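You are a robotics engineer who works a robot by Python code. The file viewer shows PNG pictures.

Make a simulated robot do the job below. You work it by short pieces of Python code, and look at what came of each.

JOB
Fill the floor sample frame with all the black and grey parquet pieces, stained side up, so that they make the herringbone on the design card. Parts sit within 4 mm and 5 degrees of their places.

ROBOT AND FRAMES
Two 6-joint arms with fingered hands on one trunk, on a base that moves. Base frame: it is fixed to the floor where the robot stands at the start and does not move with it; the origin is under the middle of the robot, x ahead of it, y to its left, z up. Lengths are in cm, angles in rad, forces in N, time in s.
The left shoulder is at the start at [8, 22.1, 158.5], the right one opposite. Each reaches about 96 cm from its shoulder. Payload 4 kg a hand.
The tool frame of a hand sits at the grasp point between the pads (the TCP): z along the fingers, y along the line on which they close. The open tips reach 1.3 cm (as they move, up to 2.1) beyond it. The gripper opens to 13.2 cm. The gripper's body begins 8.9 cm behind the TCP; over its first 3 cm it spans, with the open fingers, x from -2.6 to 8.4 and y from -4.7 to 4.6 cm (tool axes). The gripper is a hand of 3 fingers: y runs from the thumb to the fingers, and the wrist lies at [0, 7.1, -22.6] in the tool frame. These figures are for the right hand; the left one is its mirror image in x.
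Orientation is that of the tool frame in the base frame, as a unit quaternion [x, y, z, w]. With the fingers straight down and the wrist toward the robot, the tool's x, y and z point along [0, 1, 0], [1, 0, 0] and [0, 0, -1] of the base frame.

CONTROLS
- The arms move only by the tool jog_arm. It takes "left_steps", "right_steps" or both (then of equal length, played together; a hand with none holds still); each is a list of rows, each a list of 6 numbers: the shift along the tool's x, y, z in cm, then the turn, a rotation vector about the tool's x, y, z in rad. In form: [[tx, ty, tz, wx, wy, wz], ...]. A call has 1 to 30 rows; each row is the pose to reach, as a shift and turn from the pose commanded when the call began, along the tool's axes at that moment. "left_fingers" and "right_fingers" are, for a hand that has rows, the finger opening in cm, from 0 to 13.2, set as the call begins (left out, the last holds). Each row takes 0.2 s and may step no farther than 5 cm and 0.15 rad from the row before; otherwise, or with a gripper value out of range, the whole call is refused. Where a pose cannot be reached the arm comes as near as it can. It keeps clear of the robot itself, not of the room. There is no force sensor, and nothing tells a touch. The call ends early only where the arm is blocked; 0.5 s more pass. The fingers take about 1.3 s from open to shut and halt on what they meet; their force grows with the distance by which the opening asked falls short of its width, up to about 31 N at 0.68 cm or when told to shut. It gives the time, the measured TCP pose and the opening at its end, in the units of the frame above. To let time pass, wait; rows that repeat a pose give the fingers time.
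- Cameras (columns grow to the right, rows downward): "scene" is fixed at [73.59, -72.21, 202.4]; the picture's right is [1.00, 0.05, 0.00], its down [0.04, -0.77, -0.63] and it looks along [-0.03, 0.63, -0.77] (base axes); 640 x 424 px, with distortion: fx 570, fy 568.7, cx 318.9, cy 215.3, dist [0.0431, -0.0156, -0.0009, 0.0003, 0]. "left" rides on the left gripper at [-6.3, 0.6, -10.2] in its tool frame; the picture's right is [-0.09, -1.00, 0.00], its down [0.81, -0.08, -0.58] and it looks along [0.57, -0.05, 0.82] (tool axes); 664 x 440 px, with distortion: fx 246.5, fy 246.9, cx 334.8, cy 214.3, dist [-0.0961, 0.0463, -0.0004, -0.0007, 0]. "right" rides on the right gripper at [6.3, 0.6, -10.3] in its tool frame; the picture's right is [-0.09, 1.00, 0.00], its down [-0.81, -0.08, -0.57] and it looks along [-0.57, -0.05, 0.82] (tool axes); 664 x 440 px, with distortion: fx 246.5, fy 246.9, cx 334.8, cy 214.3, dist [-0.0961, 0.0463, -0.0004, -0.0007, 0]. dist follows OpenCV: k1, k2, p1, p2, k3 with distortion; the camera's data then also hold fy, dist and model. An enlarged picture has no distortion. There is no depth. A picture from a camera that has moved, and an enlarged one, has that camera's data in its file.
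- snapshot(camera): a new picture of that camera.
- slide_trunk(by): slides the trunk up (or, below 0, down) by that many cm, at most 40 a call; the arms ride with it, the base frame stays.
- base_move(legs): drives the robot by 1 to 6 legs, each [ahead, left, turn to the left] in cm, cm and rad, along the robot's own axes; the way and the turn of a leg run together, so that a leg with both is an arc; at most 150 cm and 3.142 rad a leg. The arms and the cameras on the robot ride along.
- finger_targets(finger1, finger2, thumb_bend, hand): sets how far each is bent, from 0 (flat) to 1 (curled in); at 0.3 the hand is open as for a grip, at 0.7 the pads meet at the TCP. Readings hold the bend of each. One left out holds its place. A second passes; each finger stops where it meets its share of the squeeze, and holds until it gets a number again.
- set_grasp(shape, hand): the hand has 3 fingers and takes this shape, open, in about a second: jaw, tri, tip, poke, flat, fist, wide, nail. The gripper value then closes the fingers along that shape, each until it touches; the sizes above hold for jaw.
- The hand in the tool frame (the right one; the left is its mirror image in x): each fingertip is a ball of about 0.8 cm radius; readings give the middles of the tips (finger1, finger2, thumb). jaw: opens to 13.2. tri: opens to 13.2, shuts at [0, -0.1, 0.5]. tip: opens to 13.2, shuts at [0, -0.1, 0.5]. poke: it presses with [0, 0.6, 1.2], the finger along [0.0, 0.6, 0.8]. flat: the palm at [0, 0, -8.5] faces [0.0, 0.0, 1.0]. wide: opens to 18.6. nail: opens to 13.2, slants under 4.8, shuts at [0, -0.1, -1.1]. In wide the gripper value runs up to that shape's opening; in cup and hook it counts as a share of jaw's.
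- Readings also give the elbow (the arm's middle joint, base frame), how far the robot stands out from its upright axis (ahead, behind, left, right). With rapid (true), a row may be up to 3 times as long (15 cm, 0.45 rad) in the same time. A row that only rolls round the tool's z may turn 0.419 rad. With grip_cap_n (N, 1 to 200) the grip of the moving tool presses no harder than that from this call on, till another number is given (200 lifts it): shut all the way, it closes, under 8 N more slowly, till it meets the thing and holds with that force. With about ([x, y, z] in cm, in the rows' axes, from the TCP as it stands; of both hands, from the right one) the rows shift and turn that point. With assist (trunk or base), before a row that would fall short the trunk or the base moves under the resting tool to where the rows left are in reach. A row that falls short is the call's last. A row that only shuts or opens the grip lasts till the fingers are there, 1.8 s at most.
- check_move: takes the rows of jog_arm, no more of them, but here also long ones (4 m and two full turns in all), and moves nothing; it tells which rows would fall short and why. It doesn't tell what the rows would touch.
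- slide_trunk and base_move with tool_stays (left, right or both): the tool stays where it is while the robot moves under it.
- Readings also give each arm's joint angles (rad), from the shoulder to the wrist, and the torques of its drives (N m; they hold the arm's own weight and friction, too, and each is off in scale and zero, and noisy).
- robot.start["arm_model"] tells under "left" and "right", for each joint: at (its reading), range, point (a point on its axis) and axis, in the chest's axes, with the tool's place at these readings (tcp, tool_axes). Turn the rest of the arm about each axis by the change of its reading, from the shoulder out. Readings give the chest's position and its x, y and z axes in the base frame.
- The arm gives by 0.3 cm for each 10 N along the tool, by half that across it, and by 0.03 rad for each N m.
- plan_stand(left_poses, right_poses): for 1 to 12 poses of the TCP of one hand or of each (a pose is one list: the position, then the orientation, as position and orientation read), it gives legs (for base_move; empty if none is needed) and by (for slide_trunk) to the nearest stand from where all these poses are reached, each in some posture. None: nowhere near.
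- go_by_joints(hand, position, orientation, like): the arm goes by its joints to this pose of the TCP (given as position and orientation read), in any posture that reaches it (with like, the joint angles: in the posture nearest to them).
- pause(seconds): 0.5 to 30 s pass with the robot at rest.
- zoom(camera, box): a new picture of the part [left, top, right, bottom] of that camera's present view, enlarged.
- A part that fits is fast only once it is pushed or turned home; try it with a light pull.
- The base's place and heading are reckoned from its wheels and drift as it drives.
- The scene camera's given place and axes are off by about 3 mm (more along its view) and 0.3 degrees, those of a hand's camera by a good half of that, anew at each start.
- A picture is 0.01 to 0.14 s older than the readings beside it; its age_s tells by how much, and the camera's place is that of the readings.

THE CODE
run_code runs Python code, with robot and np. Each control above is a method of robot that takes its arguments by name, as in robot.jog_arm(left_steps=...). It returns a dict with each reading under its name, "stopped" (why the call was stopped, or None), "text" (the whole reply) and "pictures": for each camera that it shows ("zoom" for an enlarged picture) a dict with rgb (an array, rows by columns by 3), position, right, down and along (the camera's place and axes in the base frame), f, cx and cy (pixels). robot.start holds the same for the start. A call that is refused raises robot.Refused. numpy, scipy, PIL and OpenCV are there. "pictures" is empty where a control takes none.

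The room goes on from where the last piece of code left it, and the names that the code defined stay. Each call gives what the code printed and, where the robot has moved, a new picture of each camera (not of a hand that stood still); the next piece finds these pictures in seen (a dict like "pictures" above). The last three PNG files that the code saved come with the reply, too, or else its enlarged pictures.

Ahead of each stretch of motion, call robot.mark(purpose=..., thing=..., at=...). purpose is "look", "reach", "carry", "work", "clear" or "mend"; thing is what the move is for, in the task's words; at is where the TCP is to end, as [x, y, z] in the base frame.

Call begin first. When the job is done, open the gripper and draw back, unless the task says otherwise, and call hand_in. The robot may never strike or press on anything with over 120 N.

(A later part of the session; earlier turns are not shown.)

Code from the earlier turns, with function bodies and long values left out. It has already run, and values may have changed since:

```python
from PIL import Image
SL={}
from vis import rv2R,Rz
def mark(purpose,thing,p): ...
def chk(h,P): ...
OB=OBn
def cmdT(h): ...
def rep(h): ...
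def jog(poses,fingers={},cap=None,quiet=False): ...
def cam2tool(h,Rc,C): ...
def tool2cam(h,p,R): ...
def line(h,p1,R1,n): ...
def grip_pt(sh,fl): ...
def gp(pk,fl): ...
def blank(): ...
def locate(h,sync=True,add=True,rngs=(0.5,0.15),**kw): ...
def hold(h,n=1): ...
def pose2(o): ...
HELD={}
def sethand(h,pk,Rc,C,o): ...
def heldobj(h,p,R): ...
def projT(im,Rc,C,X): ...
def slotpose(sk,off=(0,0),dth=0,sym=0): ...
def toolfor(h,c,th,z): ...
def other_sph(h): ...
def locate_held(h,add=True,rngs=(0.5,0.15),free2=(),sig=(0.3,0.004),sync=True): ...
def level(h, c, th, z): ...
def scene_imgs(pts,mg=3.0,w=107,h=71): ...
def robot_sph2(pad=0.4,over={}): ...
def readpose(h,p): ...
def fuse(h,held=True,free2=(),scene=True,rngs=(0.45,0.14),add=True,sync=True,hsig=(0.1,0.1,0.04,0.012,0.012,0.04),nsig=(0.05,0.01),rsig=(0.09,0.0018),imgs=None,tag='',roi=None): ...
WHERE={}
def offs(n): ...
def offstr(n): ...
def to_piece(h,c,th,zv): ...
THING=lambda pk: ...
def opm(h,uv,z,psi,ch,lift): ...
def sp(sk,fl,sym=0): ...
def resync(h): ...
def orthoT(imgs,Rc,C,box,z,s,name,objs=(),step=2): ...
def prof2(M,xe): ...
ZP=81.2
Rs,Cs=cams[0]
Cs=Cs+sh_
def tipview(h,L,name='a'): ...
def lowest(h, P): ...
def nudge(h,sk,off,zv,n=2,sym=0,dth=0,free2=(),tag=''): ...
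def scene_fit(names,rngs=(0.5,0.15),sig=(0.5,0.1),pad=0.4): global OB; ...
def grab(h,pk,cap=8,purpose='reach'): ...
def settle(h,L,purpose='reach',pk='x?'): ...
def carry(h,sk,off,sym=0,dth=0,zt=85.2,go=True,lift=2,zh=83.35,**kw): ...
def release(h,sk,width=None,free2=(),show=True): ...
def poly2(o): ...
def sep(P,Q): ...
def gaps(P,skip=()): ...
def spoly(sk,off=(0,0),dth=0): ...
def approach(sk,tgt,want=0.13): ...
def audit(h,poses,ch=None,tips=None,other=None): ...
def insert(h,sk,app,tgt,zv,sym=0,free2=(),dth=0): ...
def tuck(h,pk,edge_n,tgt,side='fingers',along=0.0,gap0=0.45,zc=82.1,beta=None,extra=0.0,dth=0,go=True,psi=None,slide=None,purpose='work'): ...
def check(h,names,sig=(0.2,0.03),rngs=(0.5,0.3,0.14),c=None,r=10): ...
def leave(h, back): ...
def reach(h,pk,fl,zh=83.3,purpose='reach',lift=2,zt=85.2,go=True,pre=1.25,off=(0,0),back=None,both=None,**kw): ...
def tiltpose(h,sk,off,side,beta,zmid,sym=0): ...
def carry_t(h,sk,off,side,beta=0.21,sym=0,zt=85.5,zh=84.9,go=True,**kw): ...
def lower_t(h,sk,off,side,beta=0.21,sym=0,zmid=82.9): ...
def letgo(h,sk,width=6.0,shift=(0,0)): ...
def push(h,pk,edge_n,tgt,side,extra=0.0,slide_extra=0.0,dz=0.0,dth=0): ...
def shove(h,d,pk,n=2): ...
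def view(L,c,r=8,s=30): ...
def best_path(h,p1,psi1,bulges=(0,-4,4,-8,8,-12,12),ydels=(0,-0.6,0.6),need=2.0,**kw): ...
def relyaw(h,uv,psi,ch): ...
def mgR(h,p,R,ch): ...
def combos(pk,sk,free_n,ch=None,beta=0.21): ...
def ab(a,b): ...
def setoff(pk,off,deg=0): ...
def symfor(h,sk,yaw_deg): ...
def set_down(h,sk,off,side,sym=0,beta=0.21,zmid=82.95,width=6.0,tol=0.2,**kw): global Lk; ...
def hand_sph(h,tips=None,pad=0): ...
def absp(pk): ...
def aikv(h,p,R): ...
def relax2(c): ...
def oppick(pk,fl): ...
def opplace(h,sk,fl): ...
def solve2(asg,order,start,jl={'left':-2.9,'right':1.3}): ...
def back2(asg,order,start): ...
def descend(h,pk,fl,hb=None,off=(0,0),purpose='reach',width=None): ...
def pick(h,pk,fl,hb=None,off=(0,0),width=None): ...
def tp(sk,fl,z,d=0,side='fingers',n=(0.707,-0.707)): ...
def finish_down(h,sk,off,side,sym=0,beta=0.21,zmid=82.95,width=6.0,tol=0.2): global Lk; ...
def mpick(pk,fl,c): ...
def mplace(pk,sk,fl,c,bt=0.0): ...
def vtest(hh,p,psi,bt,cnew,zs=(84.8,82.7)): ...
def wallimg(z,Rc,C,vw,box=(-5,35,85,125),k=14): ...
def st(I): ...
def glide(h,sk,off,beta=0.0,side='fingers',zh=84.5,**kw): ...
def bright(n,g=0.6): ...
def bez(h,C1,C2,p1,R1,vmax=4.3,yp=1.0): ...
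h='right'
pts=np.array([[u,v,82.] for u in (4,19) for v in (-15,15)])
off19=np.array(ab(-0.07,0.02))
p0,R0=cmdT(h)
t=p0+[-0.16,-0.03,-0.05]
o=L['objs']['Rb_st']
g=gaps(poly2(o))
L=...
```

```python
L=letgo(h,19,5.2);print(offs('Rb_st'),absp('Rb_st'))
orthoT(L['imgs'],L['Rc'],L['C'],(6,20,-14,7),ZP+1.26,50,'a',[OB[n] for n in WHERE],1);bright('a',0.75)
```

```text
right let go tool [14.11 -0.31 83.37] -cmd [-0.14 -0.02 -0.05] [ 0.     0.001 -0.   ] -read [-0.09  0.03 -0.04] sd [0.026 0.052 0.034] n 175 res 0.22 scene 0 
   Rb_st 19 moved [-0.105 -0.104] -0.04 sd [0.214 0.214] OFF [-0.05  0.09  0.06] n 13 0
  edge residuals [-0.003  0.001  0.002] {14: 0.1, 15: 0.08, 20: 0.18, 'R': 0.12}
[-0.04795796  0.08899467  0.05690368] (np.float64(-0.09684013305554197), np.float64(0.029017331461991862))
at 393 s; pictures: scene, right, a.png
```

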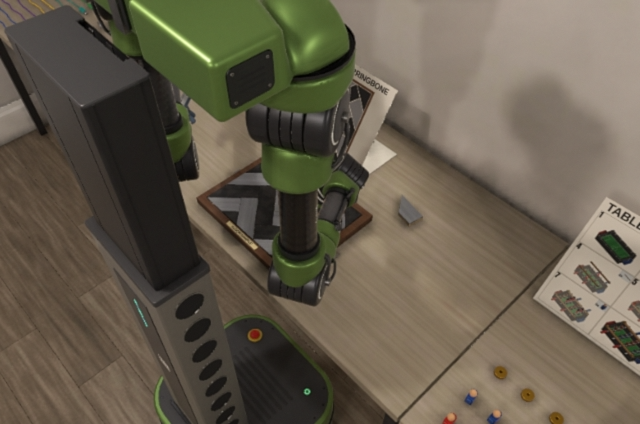

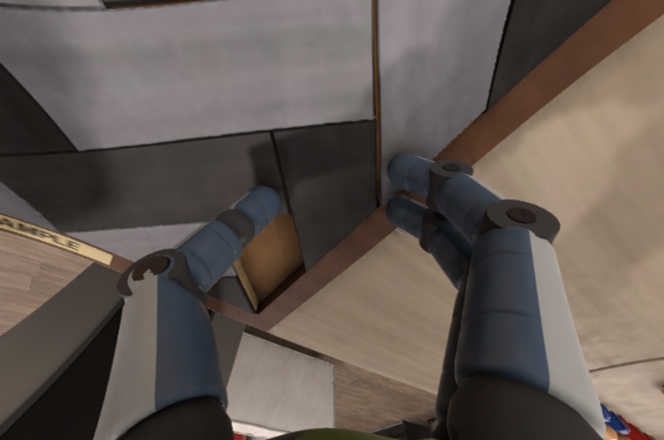

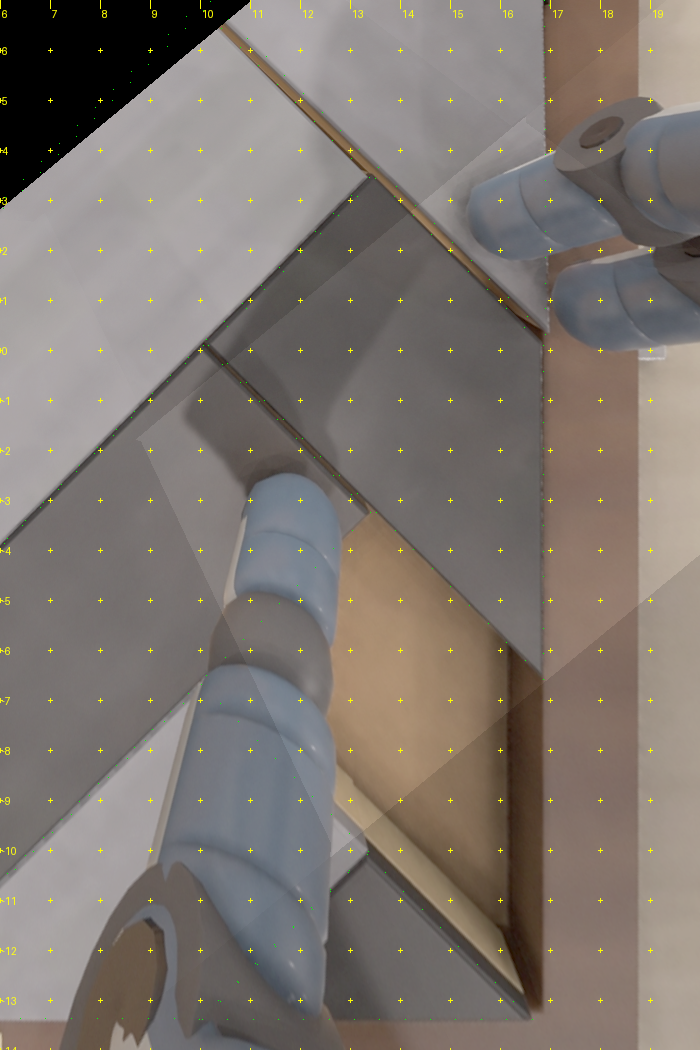

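```python
setoff('Rb_st',ab(-0.17,0.03),0.05)
L=reach(h,'Rg_st1',1);L=pick(h,'Rg_st1',1,hb=0.98);view(L,OB['Rg_st1']['t'],8)
```

```text
path {'n': 12.0, 'mg': 0.05, 'dq': 0.17, 'tilt': 0.06, 'q3': 0.74, 'q2': -0.18, 'card': 8.87, 'wall': 13.47, 'box': 74.15, 'card2': 28.37, 'arm': 22.59} bulge 4 0
low 1.43 every row is in reach
right over piece tool [24.4  24.1  83.32] -cmd [-0.24 -0.04  0.02] [ 0.003 -0.     0.002] -read [-0.12 -0.06 -0.04] sd [0.01  0.009 0.015] n 134 res 0.43 scene 0 
right at piece tool [24.72 24.1  80.93] -cmd [ 0.08 -0.04 -0.05] [ 0.004 -0.003  0.002] -read [-0.14 -0.06 -0.1 ] sd [0.011 0.007 0.015] n 114 res 0.46 scene 0 
  off grip [-0.09 -0.03  0.05] tilt [-0.004 -0.002 -0.002]
right gripped tool [24.71 24.04 80.95] -cmd [-0.01 -0.06  0.02] [-0.     0.001 -0.002] -read [-0.14 -0.07 -0.06] sd [0.019 0.021 0.023] n 97 res 0.55 scene 34 0.33
  held [0.67 0.24 0.85] slip [-0.01 -0.05 -0.06] [ 0.003 -0.001 -0.   ] | piece [ 24.1    24.412 168.547] z 80.10 up [0.    0.003] sd [0.02  0.02  0.025]
  w 4.42 [[1.21, 3.09, 0.42], [-1.16, 3.01, 0.47], [0.03, -2.98, 0.41]] tip out [0.75 0.67 0.6 ] tip height [1.04 0.99 0.82]
at 398 s; pictures: scene, right, a.png
```

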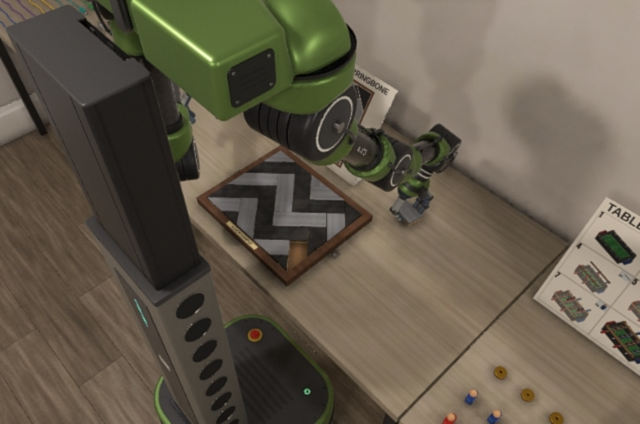

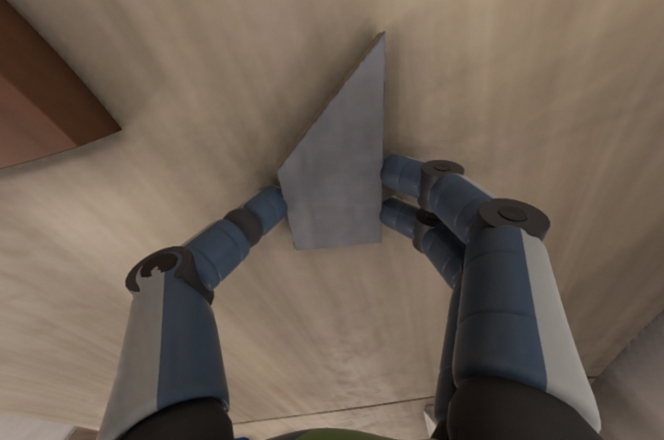

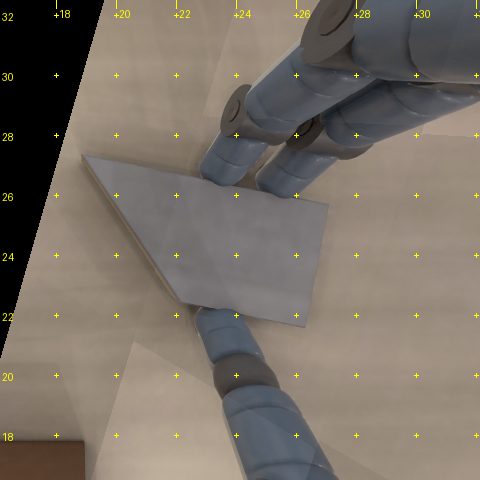

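```python
scene_fit(['Rb_st','Rb_rect1','Lg_st1','Rb_tri'],(0.22,0.12),(0.06,0.01))
orthoT(scene_imgs(pts,1),Rs,Cs,(2,20,-15,15),ZP+1.26,40,'b',[OB[n] for n in WHERE],1);bright('b',0.8)
off18=np.array(ab(-0.09,0.03));print({j:round(float(v),2) for j,v in gaps(spoly(18,off18)).items()})
L=carry_t(h,18,off18,'fingers',beta=0.015,zh=84.5,need=1.5);o=L['objs']['Rg_st1'];print('OFF',np.round(o['t'][:2]-SL[18]['c'],2),'want',np.round(off18,2),{k:round(float(v),2) for k,v in gaps(poly2(o)).items()});view(L,np.r_[SL[18]['c'],82.5],8)
```

```text
Rb_st [ 14.21  -1.01 -44.72] moved [-0.02 -0.02  0.23] n 18 sd [0.046 0.046] res 0.07 OFF [-0.12  0.12  0.28]
Rb_rect1 [ 6.68 -6.65 44.78] moved [ 0.01 -0.01 -0.04] n 18 sd [0.048 0.048] res 0.07 OFF [-0.11  0.14 -0.22]
Lg_st1 [   8.9   -10.79 -135.15] moved [0.   0.   0.04] n 18 sd [0.043 0.043] res 0.07 OFF [-0.15  0.15 -0.15]
Rb_tri [ 13.35 -12.31   0.05] moved [-0.   -0.    0.02] n 18 sd [0.043 0.043] res 0.07 OFF [-0.22  0.14  0.05]
{15: 0.14, 16: 0.1, 17: 0.17, 19: 0.06, 'R': 0.12, 'F': 0.21}
path {'n': 25.0, 'mg': 0.05, 'dq': 0.2, 'tilt': 0.22, 'q3': 0.63, 'q2': -0.28, 'card': 3.58, 'wall': 13.6, 'box': 65.78, 'card2': 28.31, 'arm': 6.93} bulge -12 0
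low 0.56 every row is in reach {'n': 8.0, 'mg': 0.07, 'dq': 0.1, 'tilt': 0.05, 'q3': 1.5, 'q2': -0.28, 'card': 15.46, 'wall': 41.86, 'box': 66.69, 'card2': 41.65} down 0.29
  w 4.35
right hover tool [14.12 -7.24 84.35] -cmd [ 0.15 -0.04  0.05] [-0.005  0.004 -0.004] -read [-0.07 -0.09 -0.04] sd [0.007 0.011 0.023] n 201 res 0.17 scene 0 
  held [0.67 0.16 0.85] slip [-0.01 -0.08 -0.  ] [-0.001 -0.002 -0.002] | piece [ 14.484  -7.819 -45.135] z 83.50 up [-0.011 -0.011] sd [0.019 0.033 0.041]
OFF [0.15 0.1 ] want [-0.04  0.08] {15: 0.27, 16: 0.26, 17: 0.31, 19: -0.1, 'R': -0.08, 'F': 0.23}
at 404 s; pictures: scene, right, b.png, a.png
```

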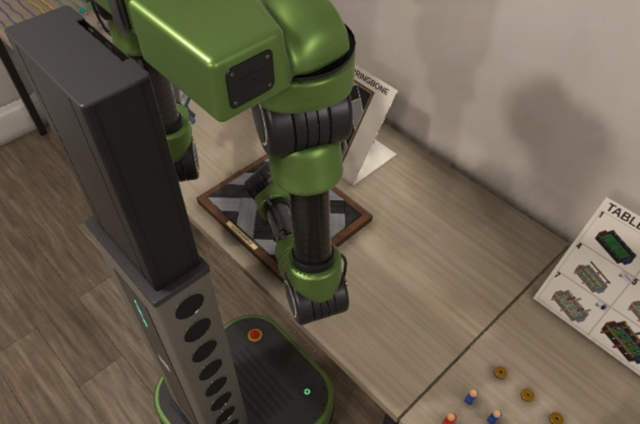

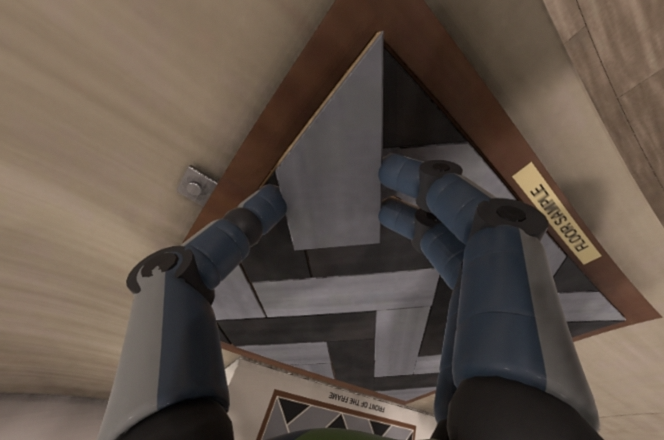

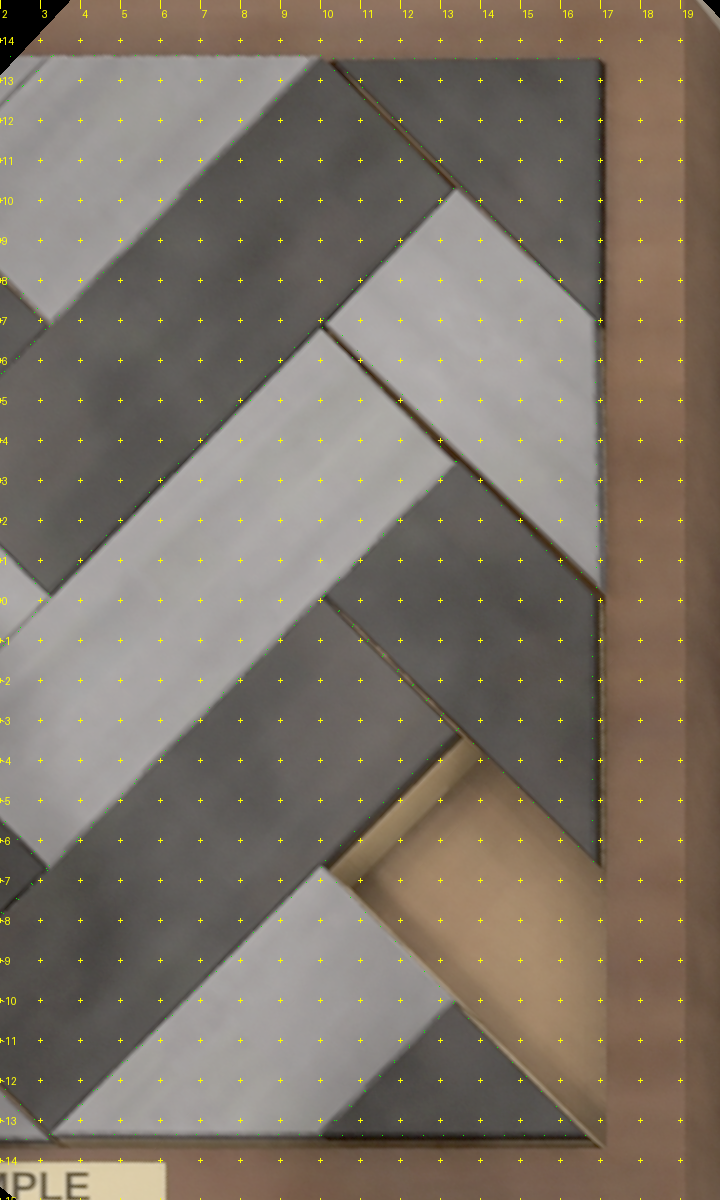

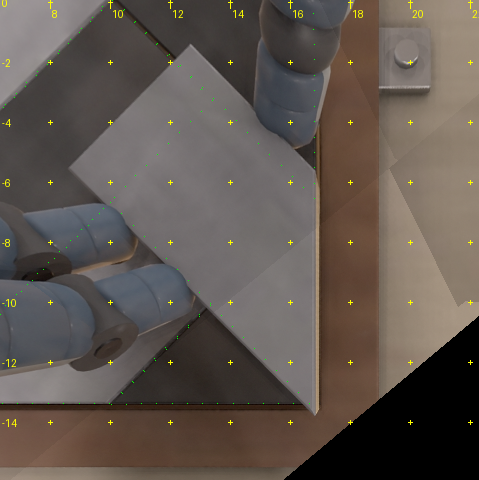

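```python
L=lower_t(h,18,off18,'fingers',beta=0.012,zmid=83.5);o=L['objs']['Rg_st1'];print({k:round(float(v),2) for k,v in gaps(poly2(o)).items()})
orthoT(L['imgs'],L['Rc'],L['C'],(6,20,-15.5,1),ZP+1.26,55,'a',[OB[n] for n in WHERE],1);bright('a',0.75)
```

```text
right down tool [13.88 -7.3  83.4 ] -cmd [-0.04 -0.04  0.1 ] [-0.001  0.001  0.005] -read [-0.13 -0.12  0.08] sd [0.007 0.011 0.022] n 208 res 0.18 scene 0 
  held [0.69 0.2  0.84] slip [ 0.03  0.04 -0.01] [ 0.    -0.002 -0.   ] | piece [ 14.241  -7.921 -44.672] z 82.55 up [-0.01  -0.014] sd [0.02  0.03  0.042]
  OFF [-0.09 -0.  ] w 4.38
{15: 0.15, 16: -0.01, 17: 0.09, 19: 0.17, 'R': 0.14, 'F': 0.14}
at 405 s; pictures: scene, right, a.png
```

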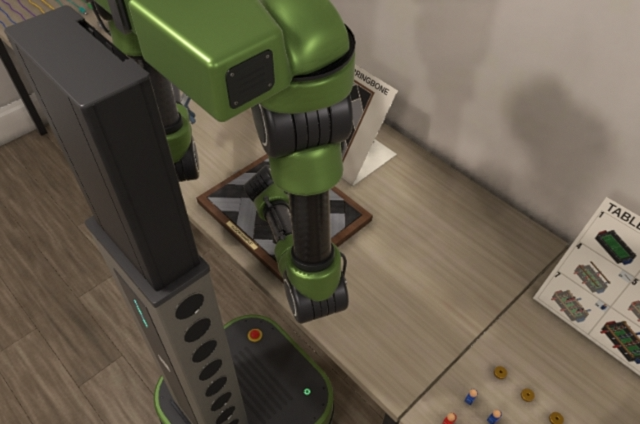

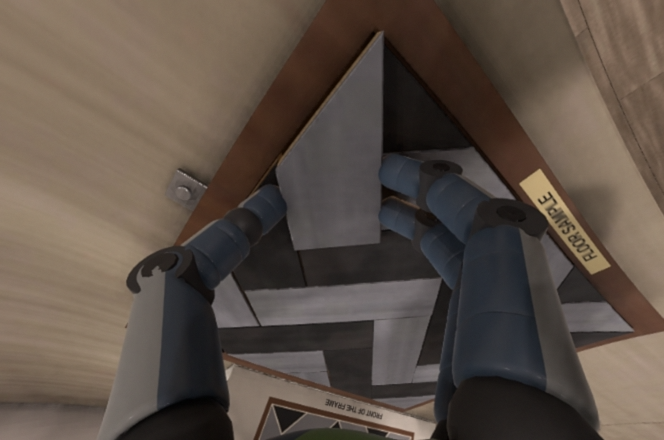

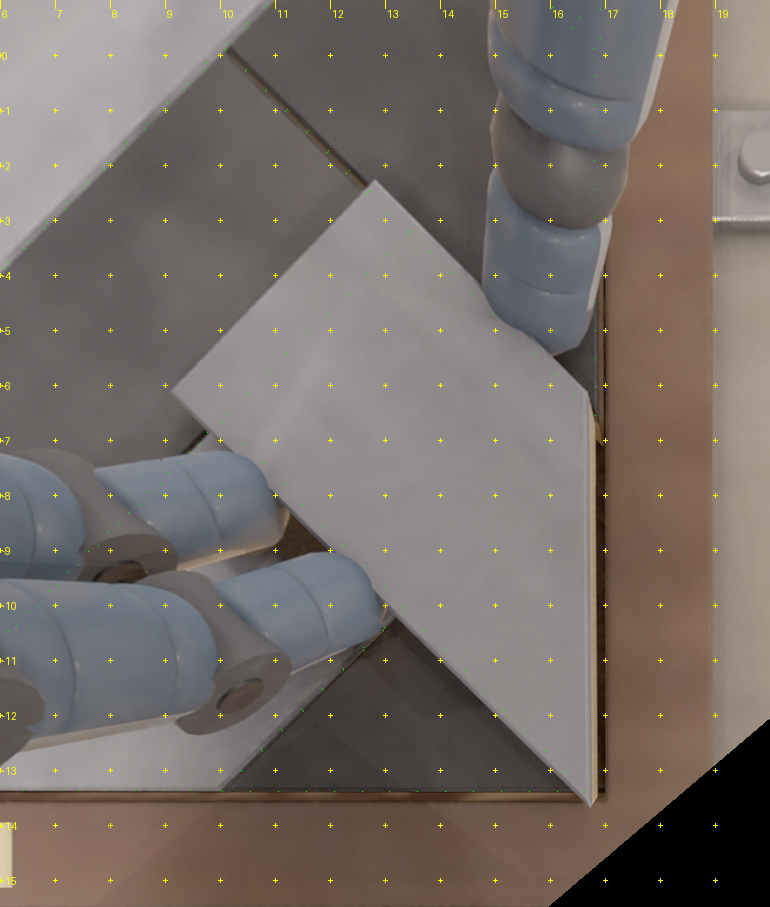

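```python
p0,R0=cmdT(h);t=p0+np.r_[ab(-0.03,0.17),-0.05];mark('carry',THING('Rg_st1'),t);jog({h:[(t,R0)]},quiet=True)
L=fuse(h,tag='in');o=L['objs']['Rg_st1'];g=gaps(poly2(o));print(np.round(o['t'][:2]-SL[18]['c'],2),{k:round(float(v),2) for k,v in g.items()})
if g['R']>-0.01 and g[15]>-0.02: L=letgo(h,18,5.2);print(offs('Rg_st1'),absp('Rg_st1'))
orthoT(L['imgs'],L['Rc'],L['C'],(6,20,-15.5,1),ZP+1.26,55,'a',[OB[n] for n in WHERE],1);bright('a',0.75)
```

```text
right in tool [13.97 -7.18 83.38] -cmd [-0.01 -0.02  0.04] [ 0.003 -0.002 -0.   ] -read [-0.03 -0.21  0.01] sd [0.007 0.012 0.023] n 201 res 0.20 scene 0 
  held [0.7  0.22 0.84] slip [ 0.    0.02 -0.  ] [0.    0.    0.001] | piece [ 14.32   -7.817 -44.728] z 82.54 up [-0.012 -0.017] sd [0.02  0.032 0.044]
[-0.01  0.1 ] {15: 0.14, 16: 0.12, 17: 0.21, 19: 0.04, 'R': 0.06, 'F': 0.25}
right let go tool [13.95 -7.2  83.4 ] -cmd [-0.02 -0.02  0.01] [ 0. -0.  0.] -read [-0.03 -0.2   0.01] sd [0.007 0.011 0.022] n 162 res 0.17 scene 0 
   Rg_st1 18 moved [0. 0.] 0.00 sd [0.3 0.3] OFF [-0.01  0.1   0.27] n 0 0
[-0.01039656  0.10286874  0.26984311] (np.float64(-0.08009066729671564), np.float64(0.06538770643135472))
at 407 s; pictures: scene, right, a.png
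```

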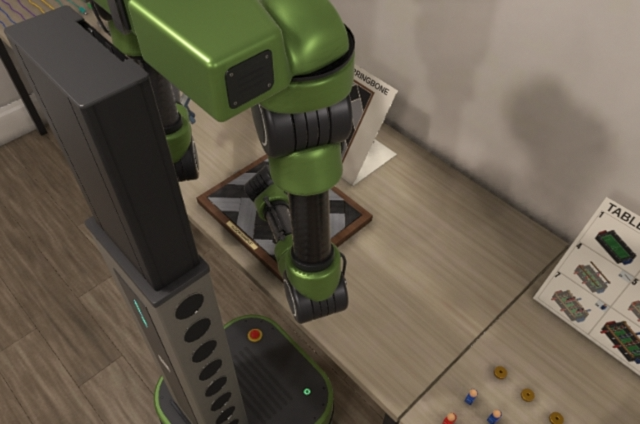

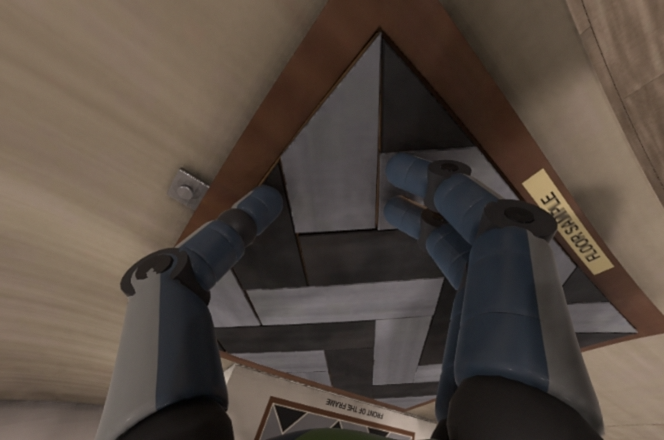

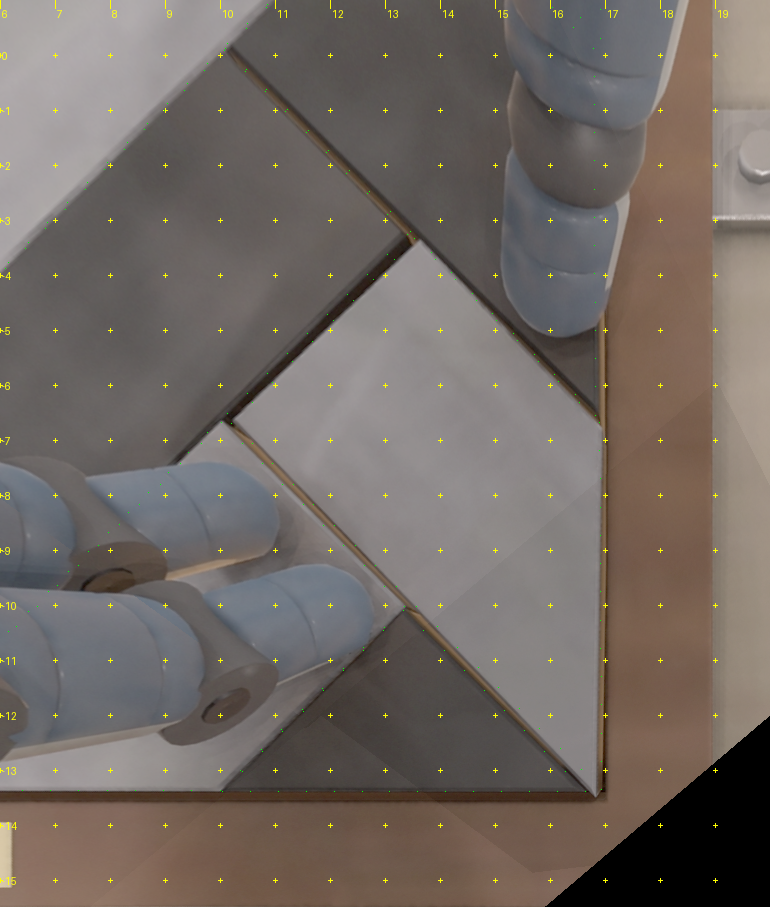

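```python
Llast=L;p0,R0=cmdT(h);t=np.array([38,27,97.]);P0=[(p0+[0,0,0.7],R0),(p0+[0.4,0.6,2.3],R0)]
P=P0+best_path(h,t,np.radians(-125),lift=0,drop=0,start=P0[-1],need=5);print(lowest(h,P[1:]),chk(h,P),len(P));assert chk(h,P)=='every row is in reach'
mark('clear',THING('Rg_st1'),t);jog({h:P})
pts=np.array([[u,v,82.] for u in (-19,19) for v in (-15,15)]);SI=scene_imgs(pts,1)
orthoT(SI,Rs,Cs,(-19.5,19.5,-16,16),ZP+1.26,30,'b',[],2)
```

```text
path {'n': 12.0, 'mg': 0.27, 'dq': 0.16, 'tilt': 0.01, 'q3': 1.66, 'q2': -0.3, 'card': 22.88, 'wall': 17.25, 'box': 77.81, 'card2': 16.32, 'arm': 8.27}
2.140248937168735 every row is in reach 14
right t 410.2 read [38.27 27.07 96.86] yaw -125.2 -cmd [ 0.27  0.07 -0.14] [-0.001  0.001 -0.004] w 5.18 [[1.23, 3.29, 0.46], [-1.19, 3.41, 0.54], [0.0, -3.49, 0.38]] zc 151.15
at 410 s; pictures: scene, right, b.png
```

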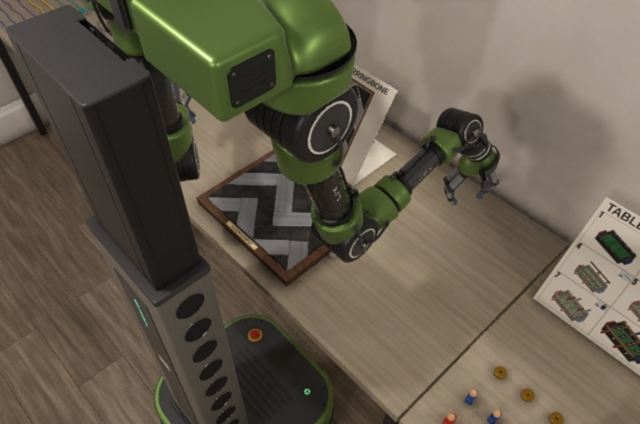

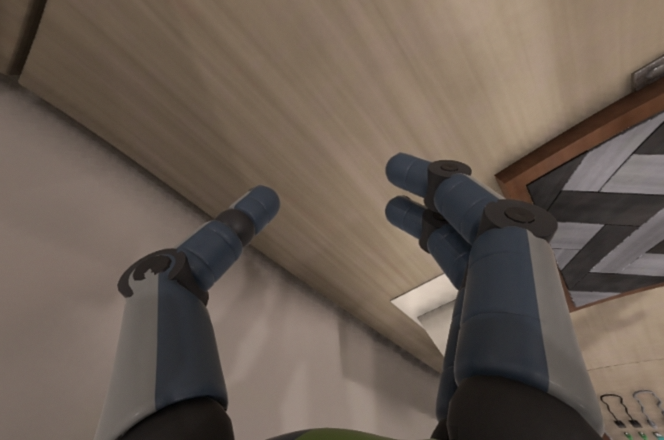

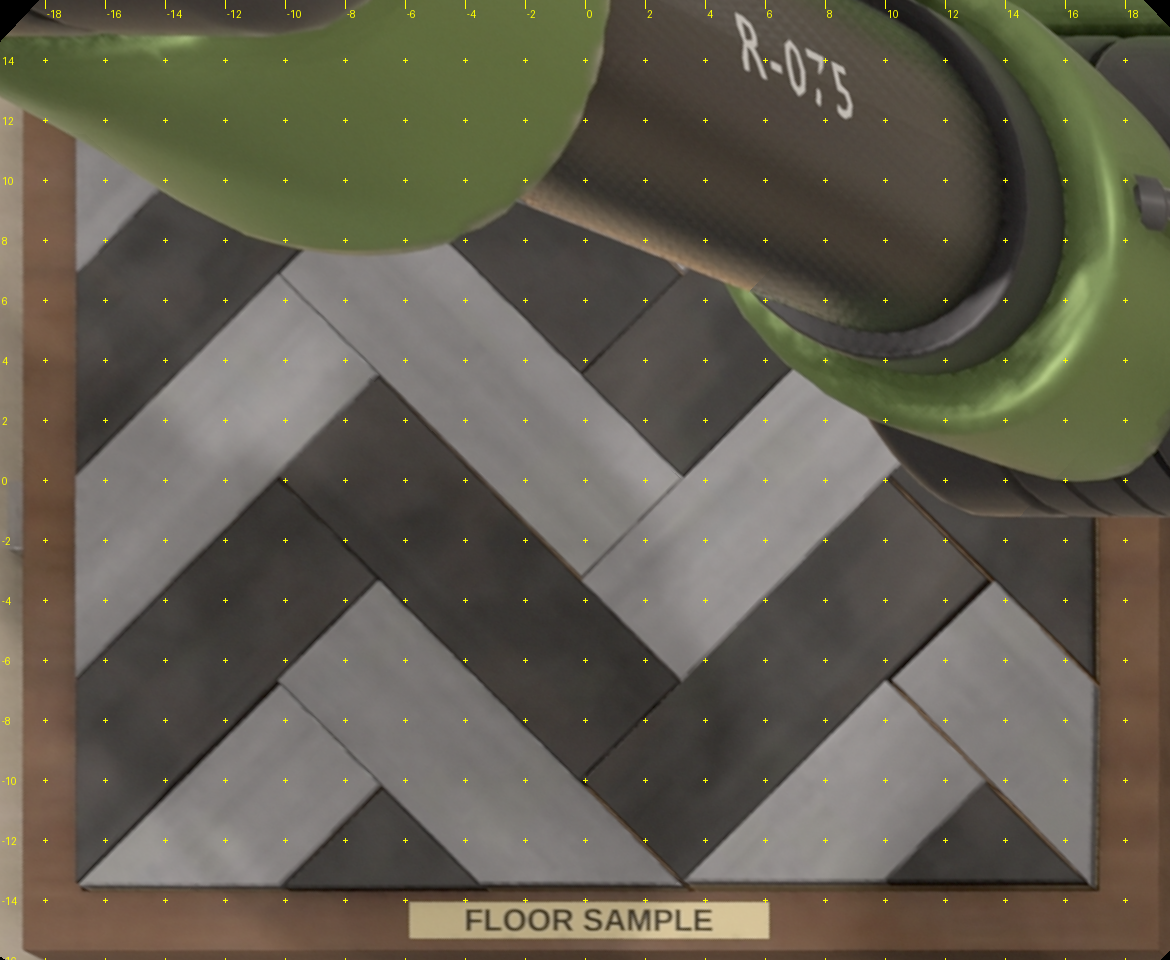

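```python
Lr=fuse('right',held=False,add=False,sync=False,tag='final')
scene_fit(['Rg_st1','Rb_tri','Lg_st1','Rb_rect1'],(0.2,0.12),(0.06,0.01))
nom=[]
for n,k in WHERE.items():
    c,th=slotpose(k,(0,0),0);nom.append(dict(OB[n],t=np.r_[c,ZP],R=Rz(th)))
orthoT(Lr['imgs'],Lr['Rc'],Lr['C'],(-6,20,-15.5,15.5),ZP+1.26,32,'a',nom,2);bright('a',0.7)
orthoT(SI,Rs,Cs,(2,20,-15.5,1),ZP+1.26,55,'b',nom,1);bright('b',0.7)
import cv2
z=robot.start['pictures']['scene'];k=22;U,S_=np.meshgrid(np.arange(-35.7,6.5,1/k),np.arange(30.4,0,-1/k));X=np.c_[U.ravel(),21+0.5*S_.ravel(),80.1+0.866*S_.ravel()]
try:
    px=projT(z,Rs,Cs,X).reshape(*U.shape,2).astype(np.float32);Image.fromarray(cv2.remap(z['rgb'].astype(np.uint8),px[...,0],px[...,1],cv2.INTER_CUBIC)).save('c.png')
except Exception as e: print(e)
for n,k in sorted(WHERE.items(),key=lambda x:x[1]): o=offs(n);print(k,n,np.round(o,2),'dist %.2f'%np.hypot(o[0],o[1]))
print(len(WHERE),[n for n in OB if n not in WHERE],HELD)
```

```text
right final tool [38.17 27.08 96.82] -cmd [ 0.17  0.08 -0.18] [-0.002  0.001 -0.005] -read [-0.04  0.    0.04] sd [0.071 0.09  0.073] n 15 res 0.21 scene 0 
not seen
1 Rg_big [ 0.    0.02 -0.4 ] dist 0.02
2 Lb_trap2 [-0.04  0.05 -0.04] dist 0.07
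3 Lg_trap [-0.07  0.11  0.01] dist 0.13
4 Lb_trap1 [-0.04  0.13 -0.3 ] dist 0.14
5 Lg_st2 [ 0.03  0.04 -0.3 ] dist 0.05
6 Lb_tri [ 0.12 -0.02  0.  ] dist 0.12
7 Rg_trap [-0.09  0.05 -0.15] dist 0.10
8 Rb_rect3 [-0.15  0.09 -0.24] dist 0.18
9 Lg_rect1 [-0.07  0.05 -0.03] dist 0.08
10 Rb_trap [-0.1   0.03  0.  ] dist 0.10
11 Rg_tri [0.   0.03 0.  ] dist 0.03
12 Rg_st3 [-0.06  0.06  0.  ] dist 0.09
13 Rb_rect2 [-0.17  0.09 -0.03] dist 0.19
14 Lg_rect2 [-0.12  0.06 -0.13] dist 0.14
15 Rb_rect1 [-0.11  0.14 -0.22] dist 0.18
16 Lg_st1 [-0.15  0.15 -0.15] dist 0.21
17 Rb_tri [-0.22  0.14  0.05] dist 0.26
18 Rg_st1 [-0.01  0.1   0.27] dist 0.10
19 Rb_st [-0.12  0.12  0.28] dist 0.17
20 Rg_st2 [-0.02  0.19  0.2 ] dist 0.19
21 Lb_big [0.06 0.   0.  ] dist 0.06
21 [] {}
at 410 s; pictures: a.png, b.png, c.png
```

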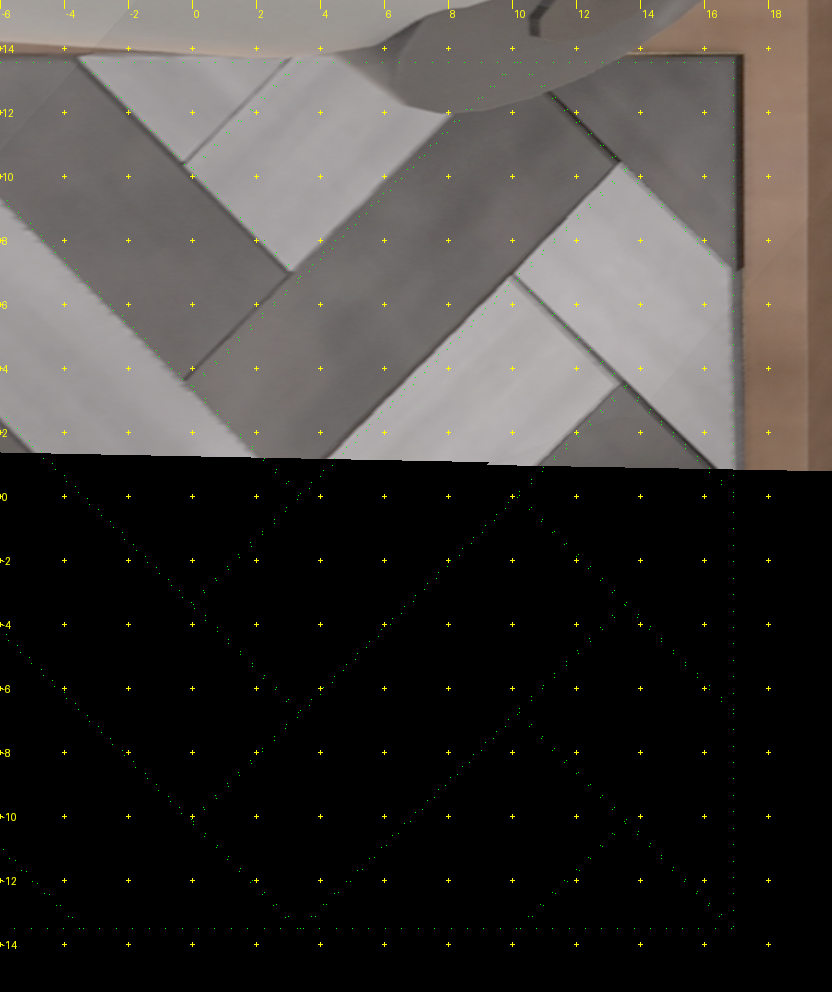

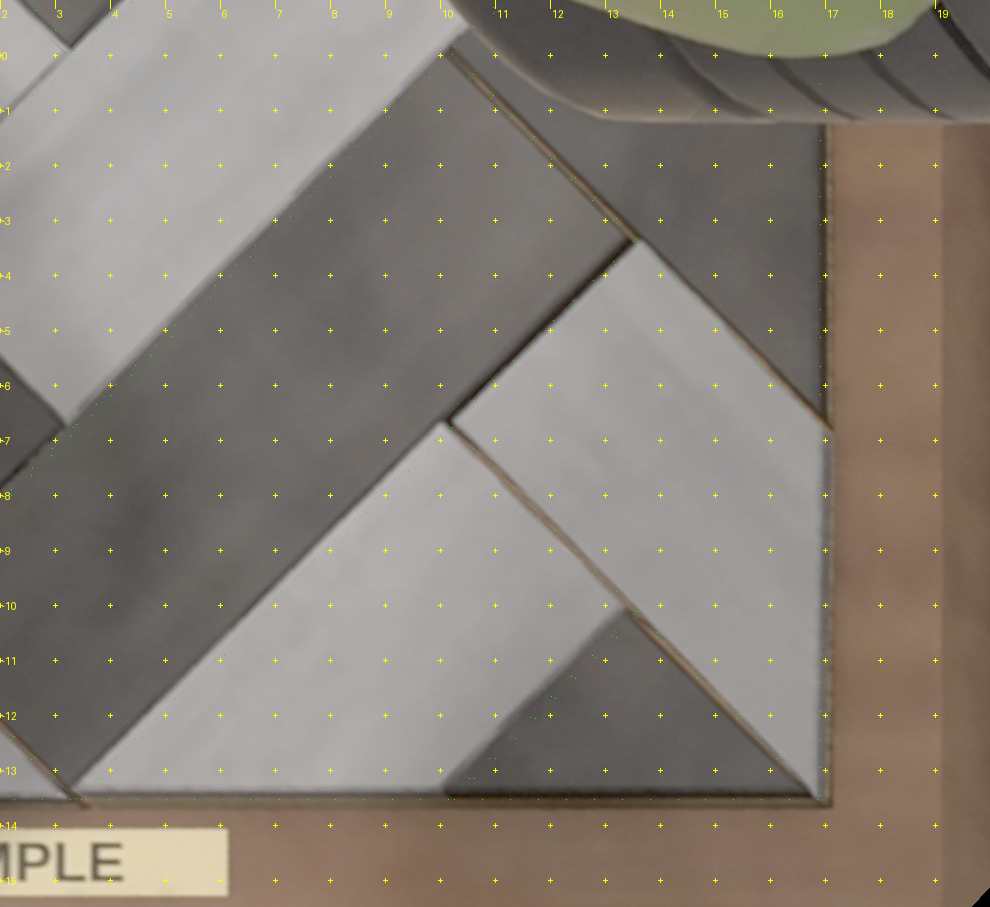

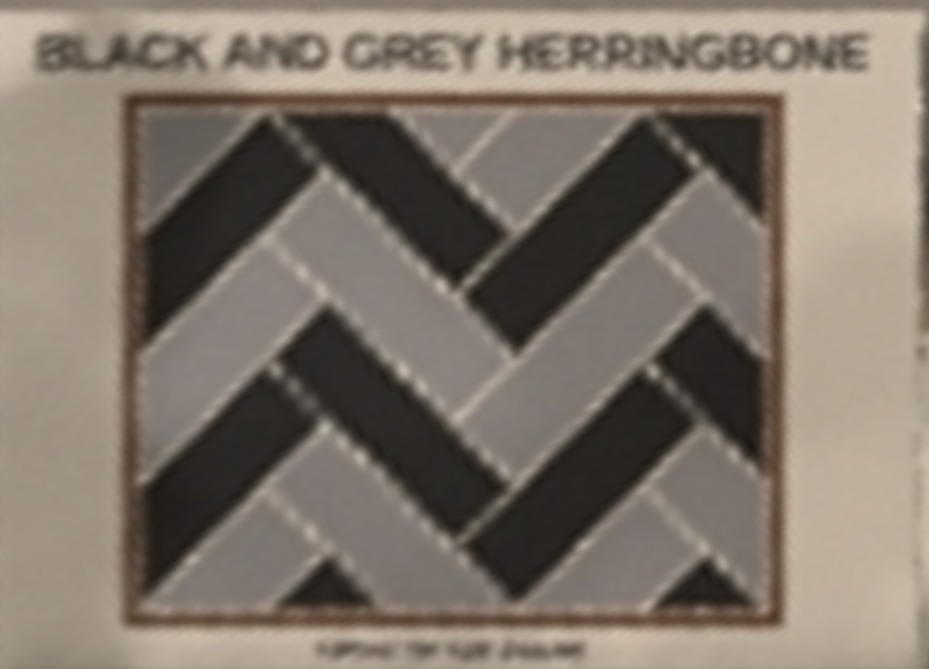

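Request:
hand_in()

```text
Handed in.
```

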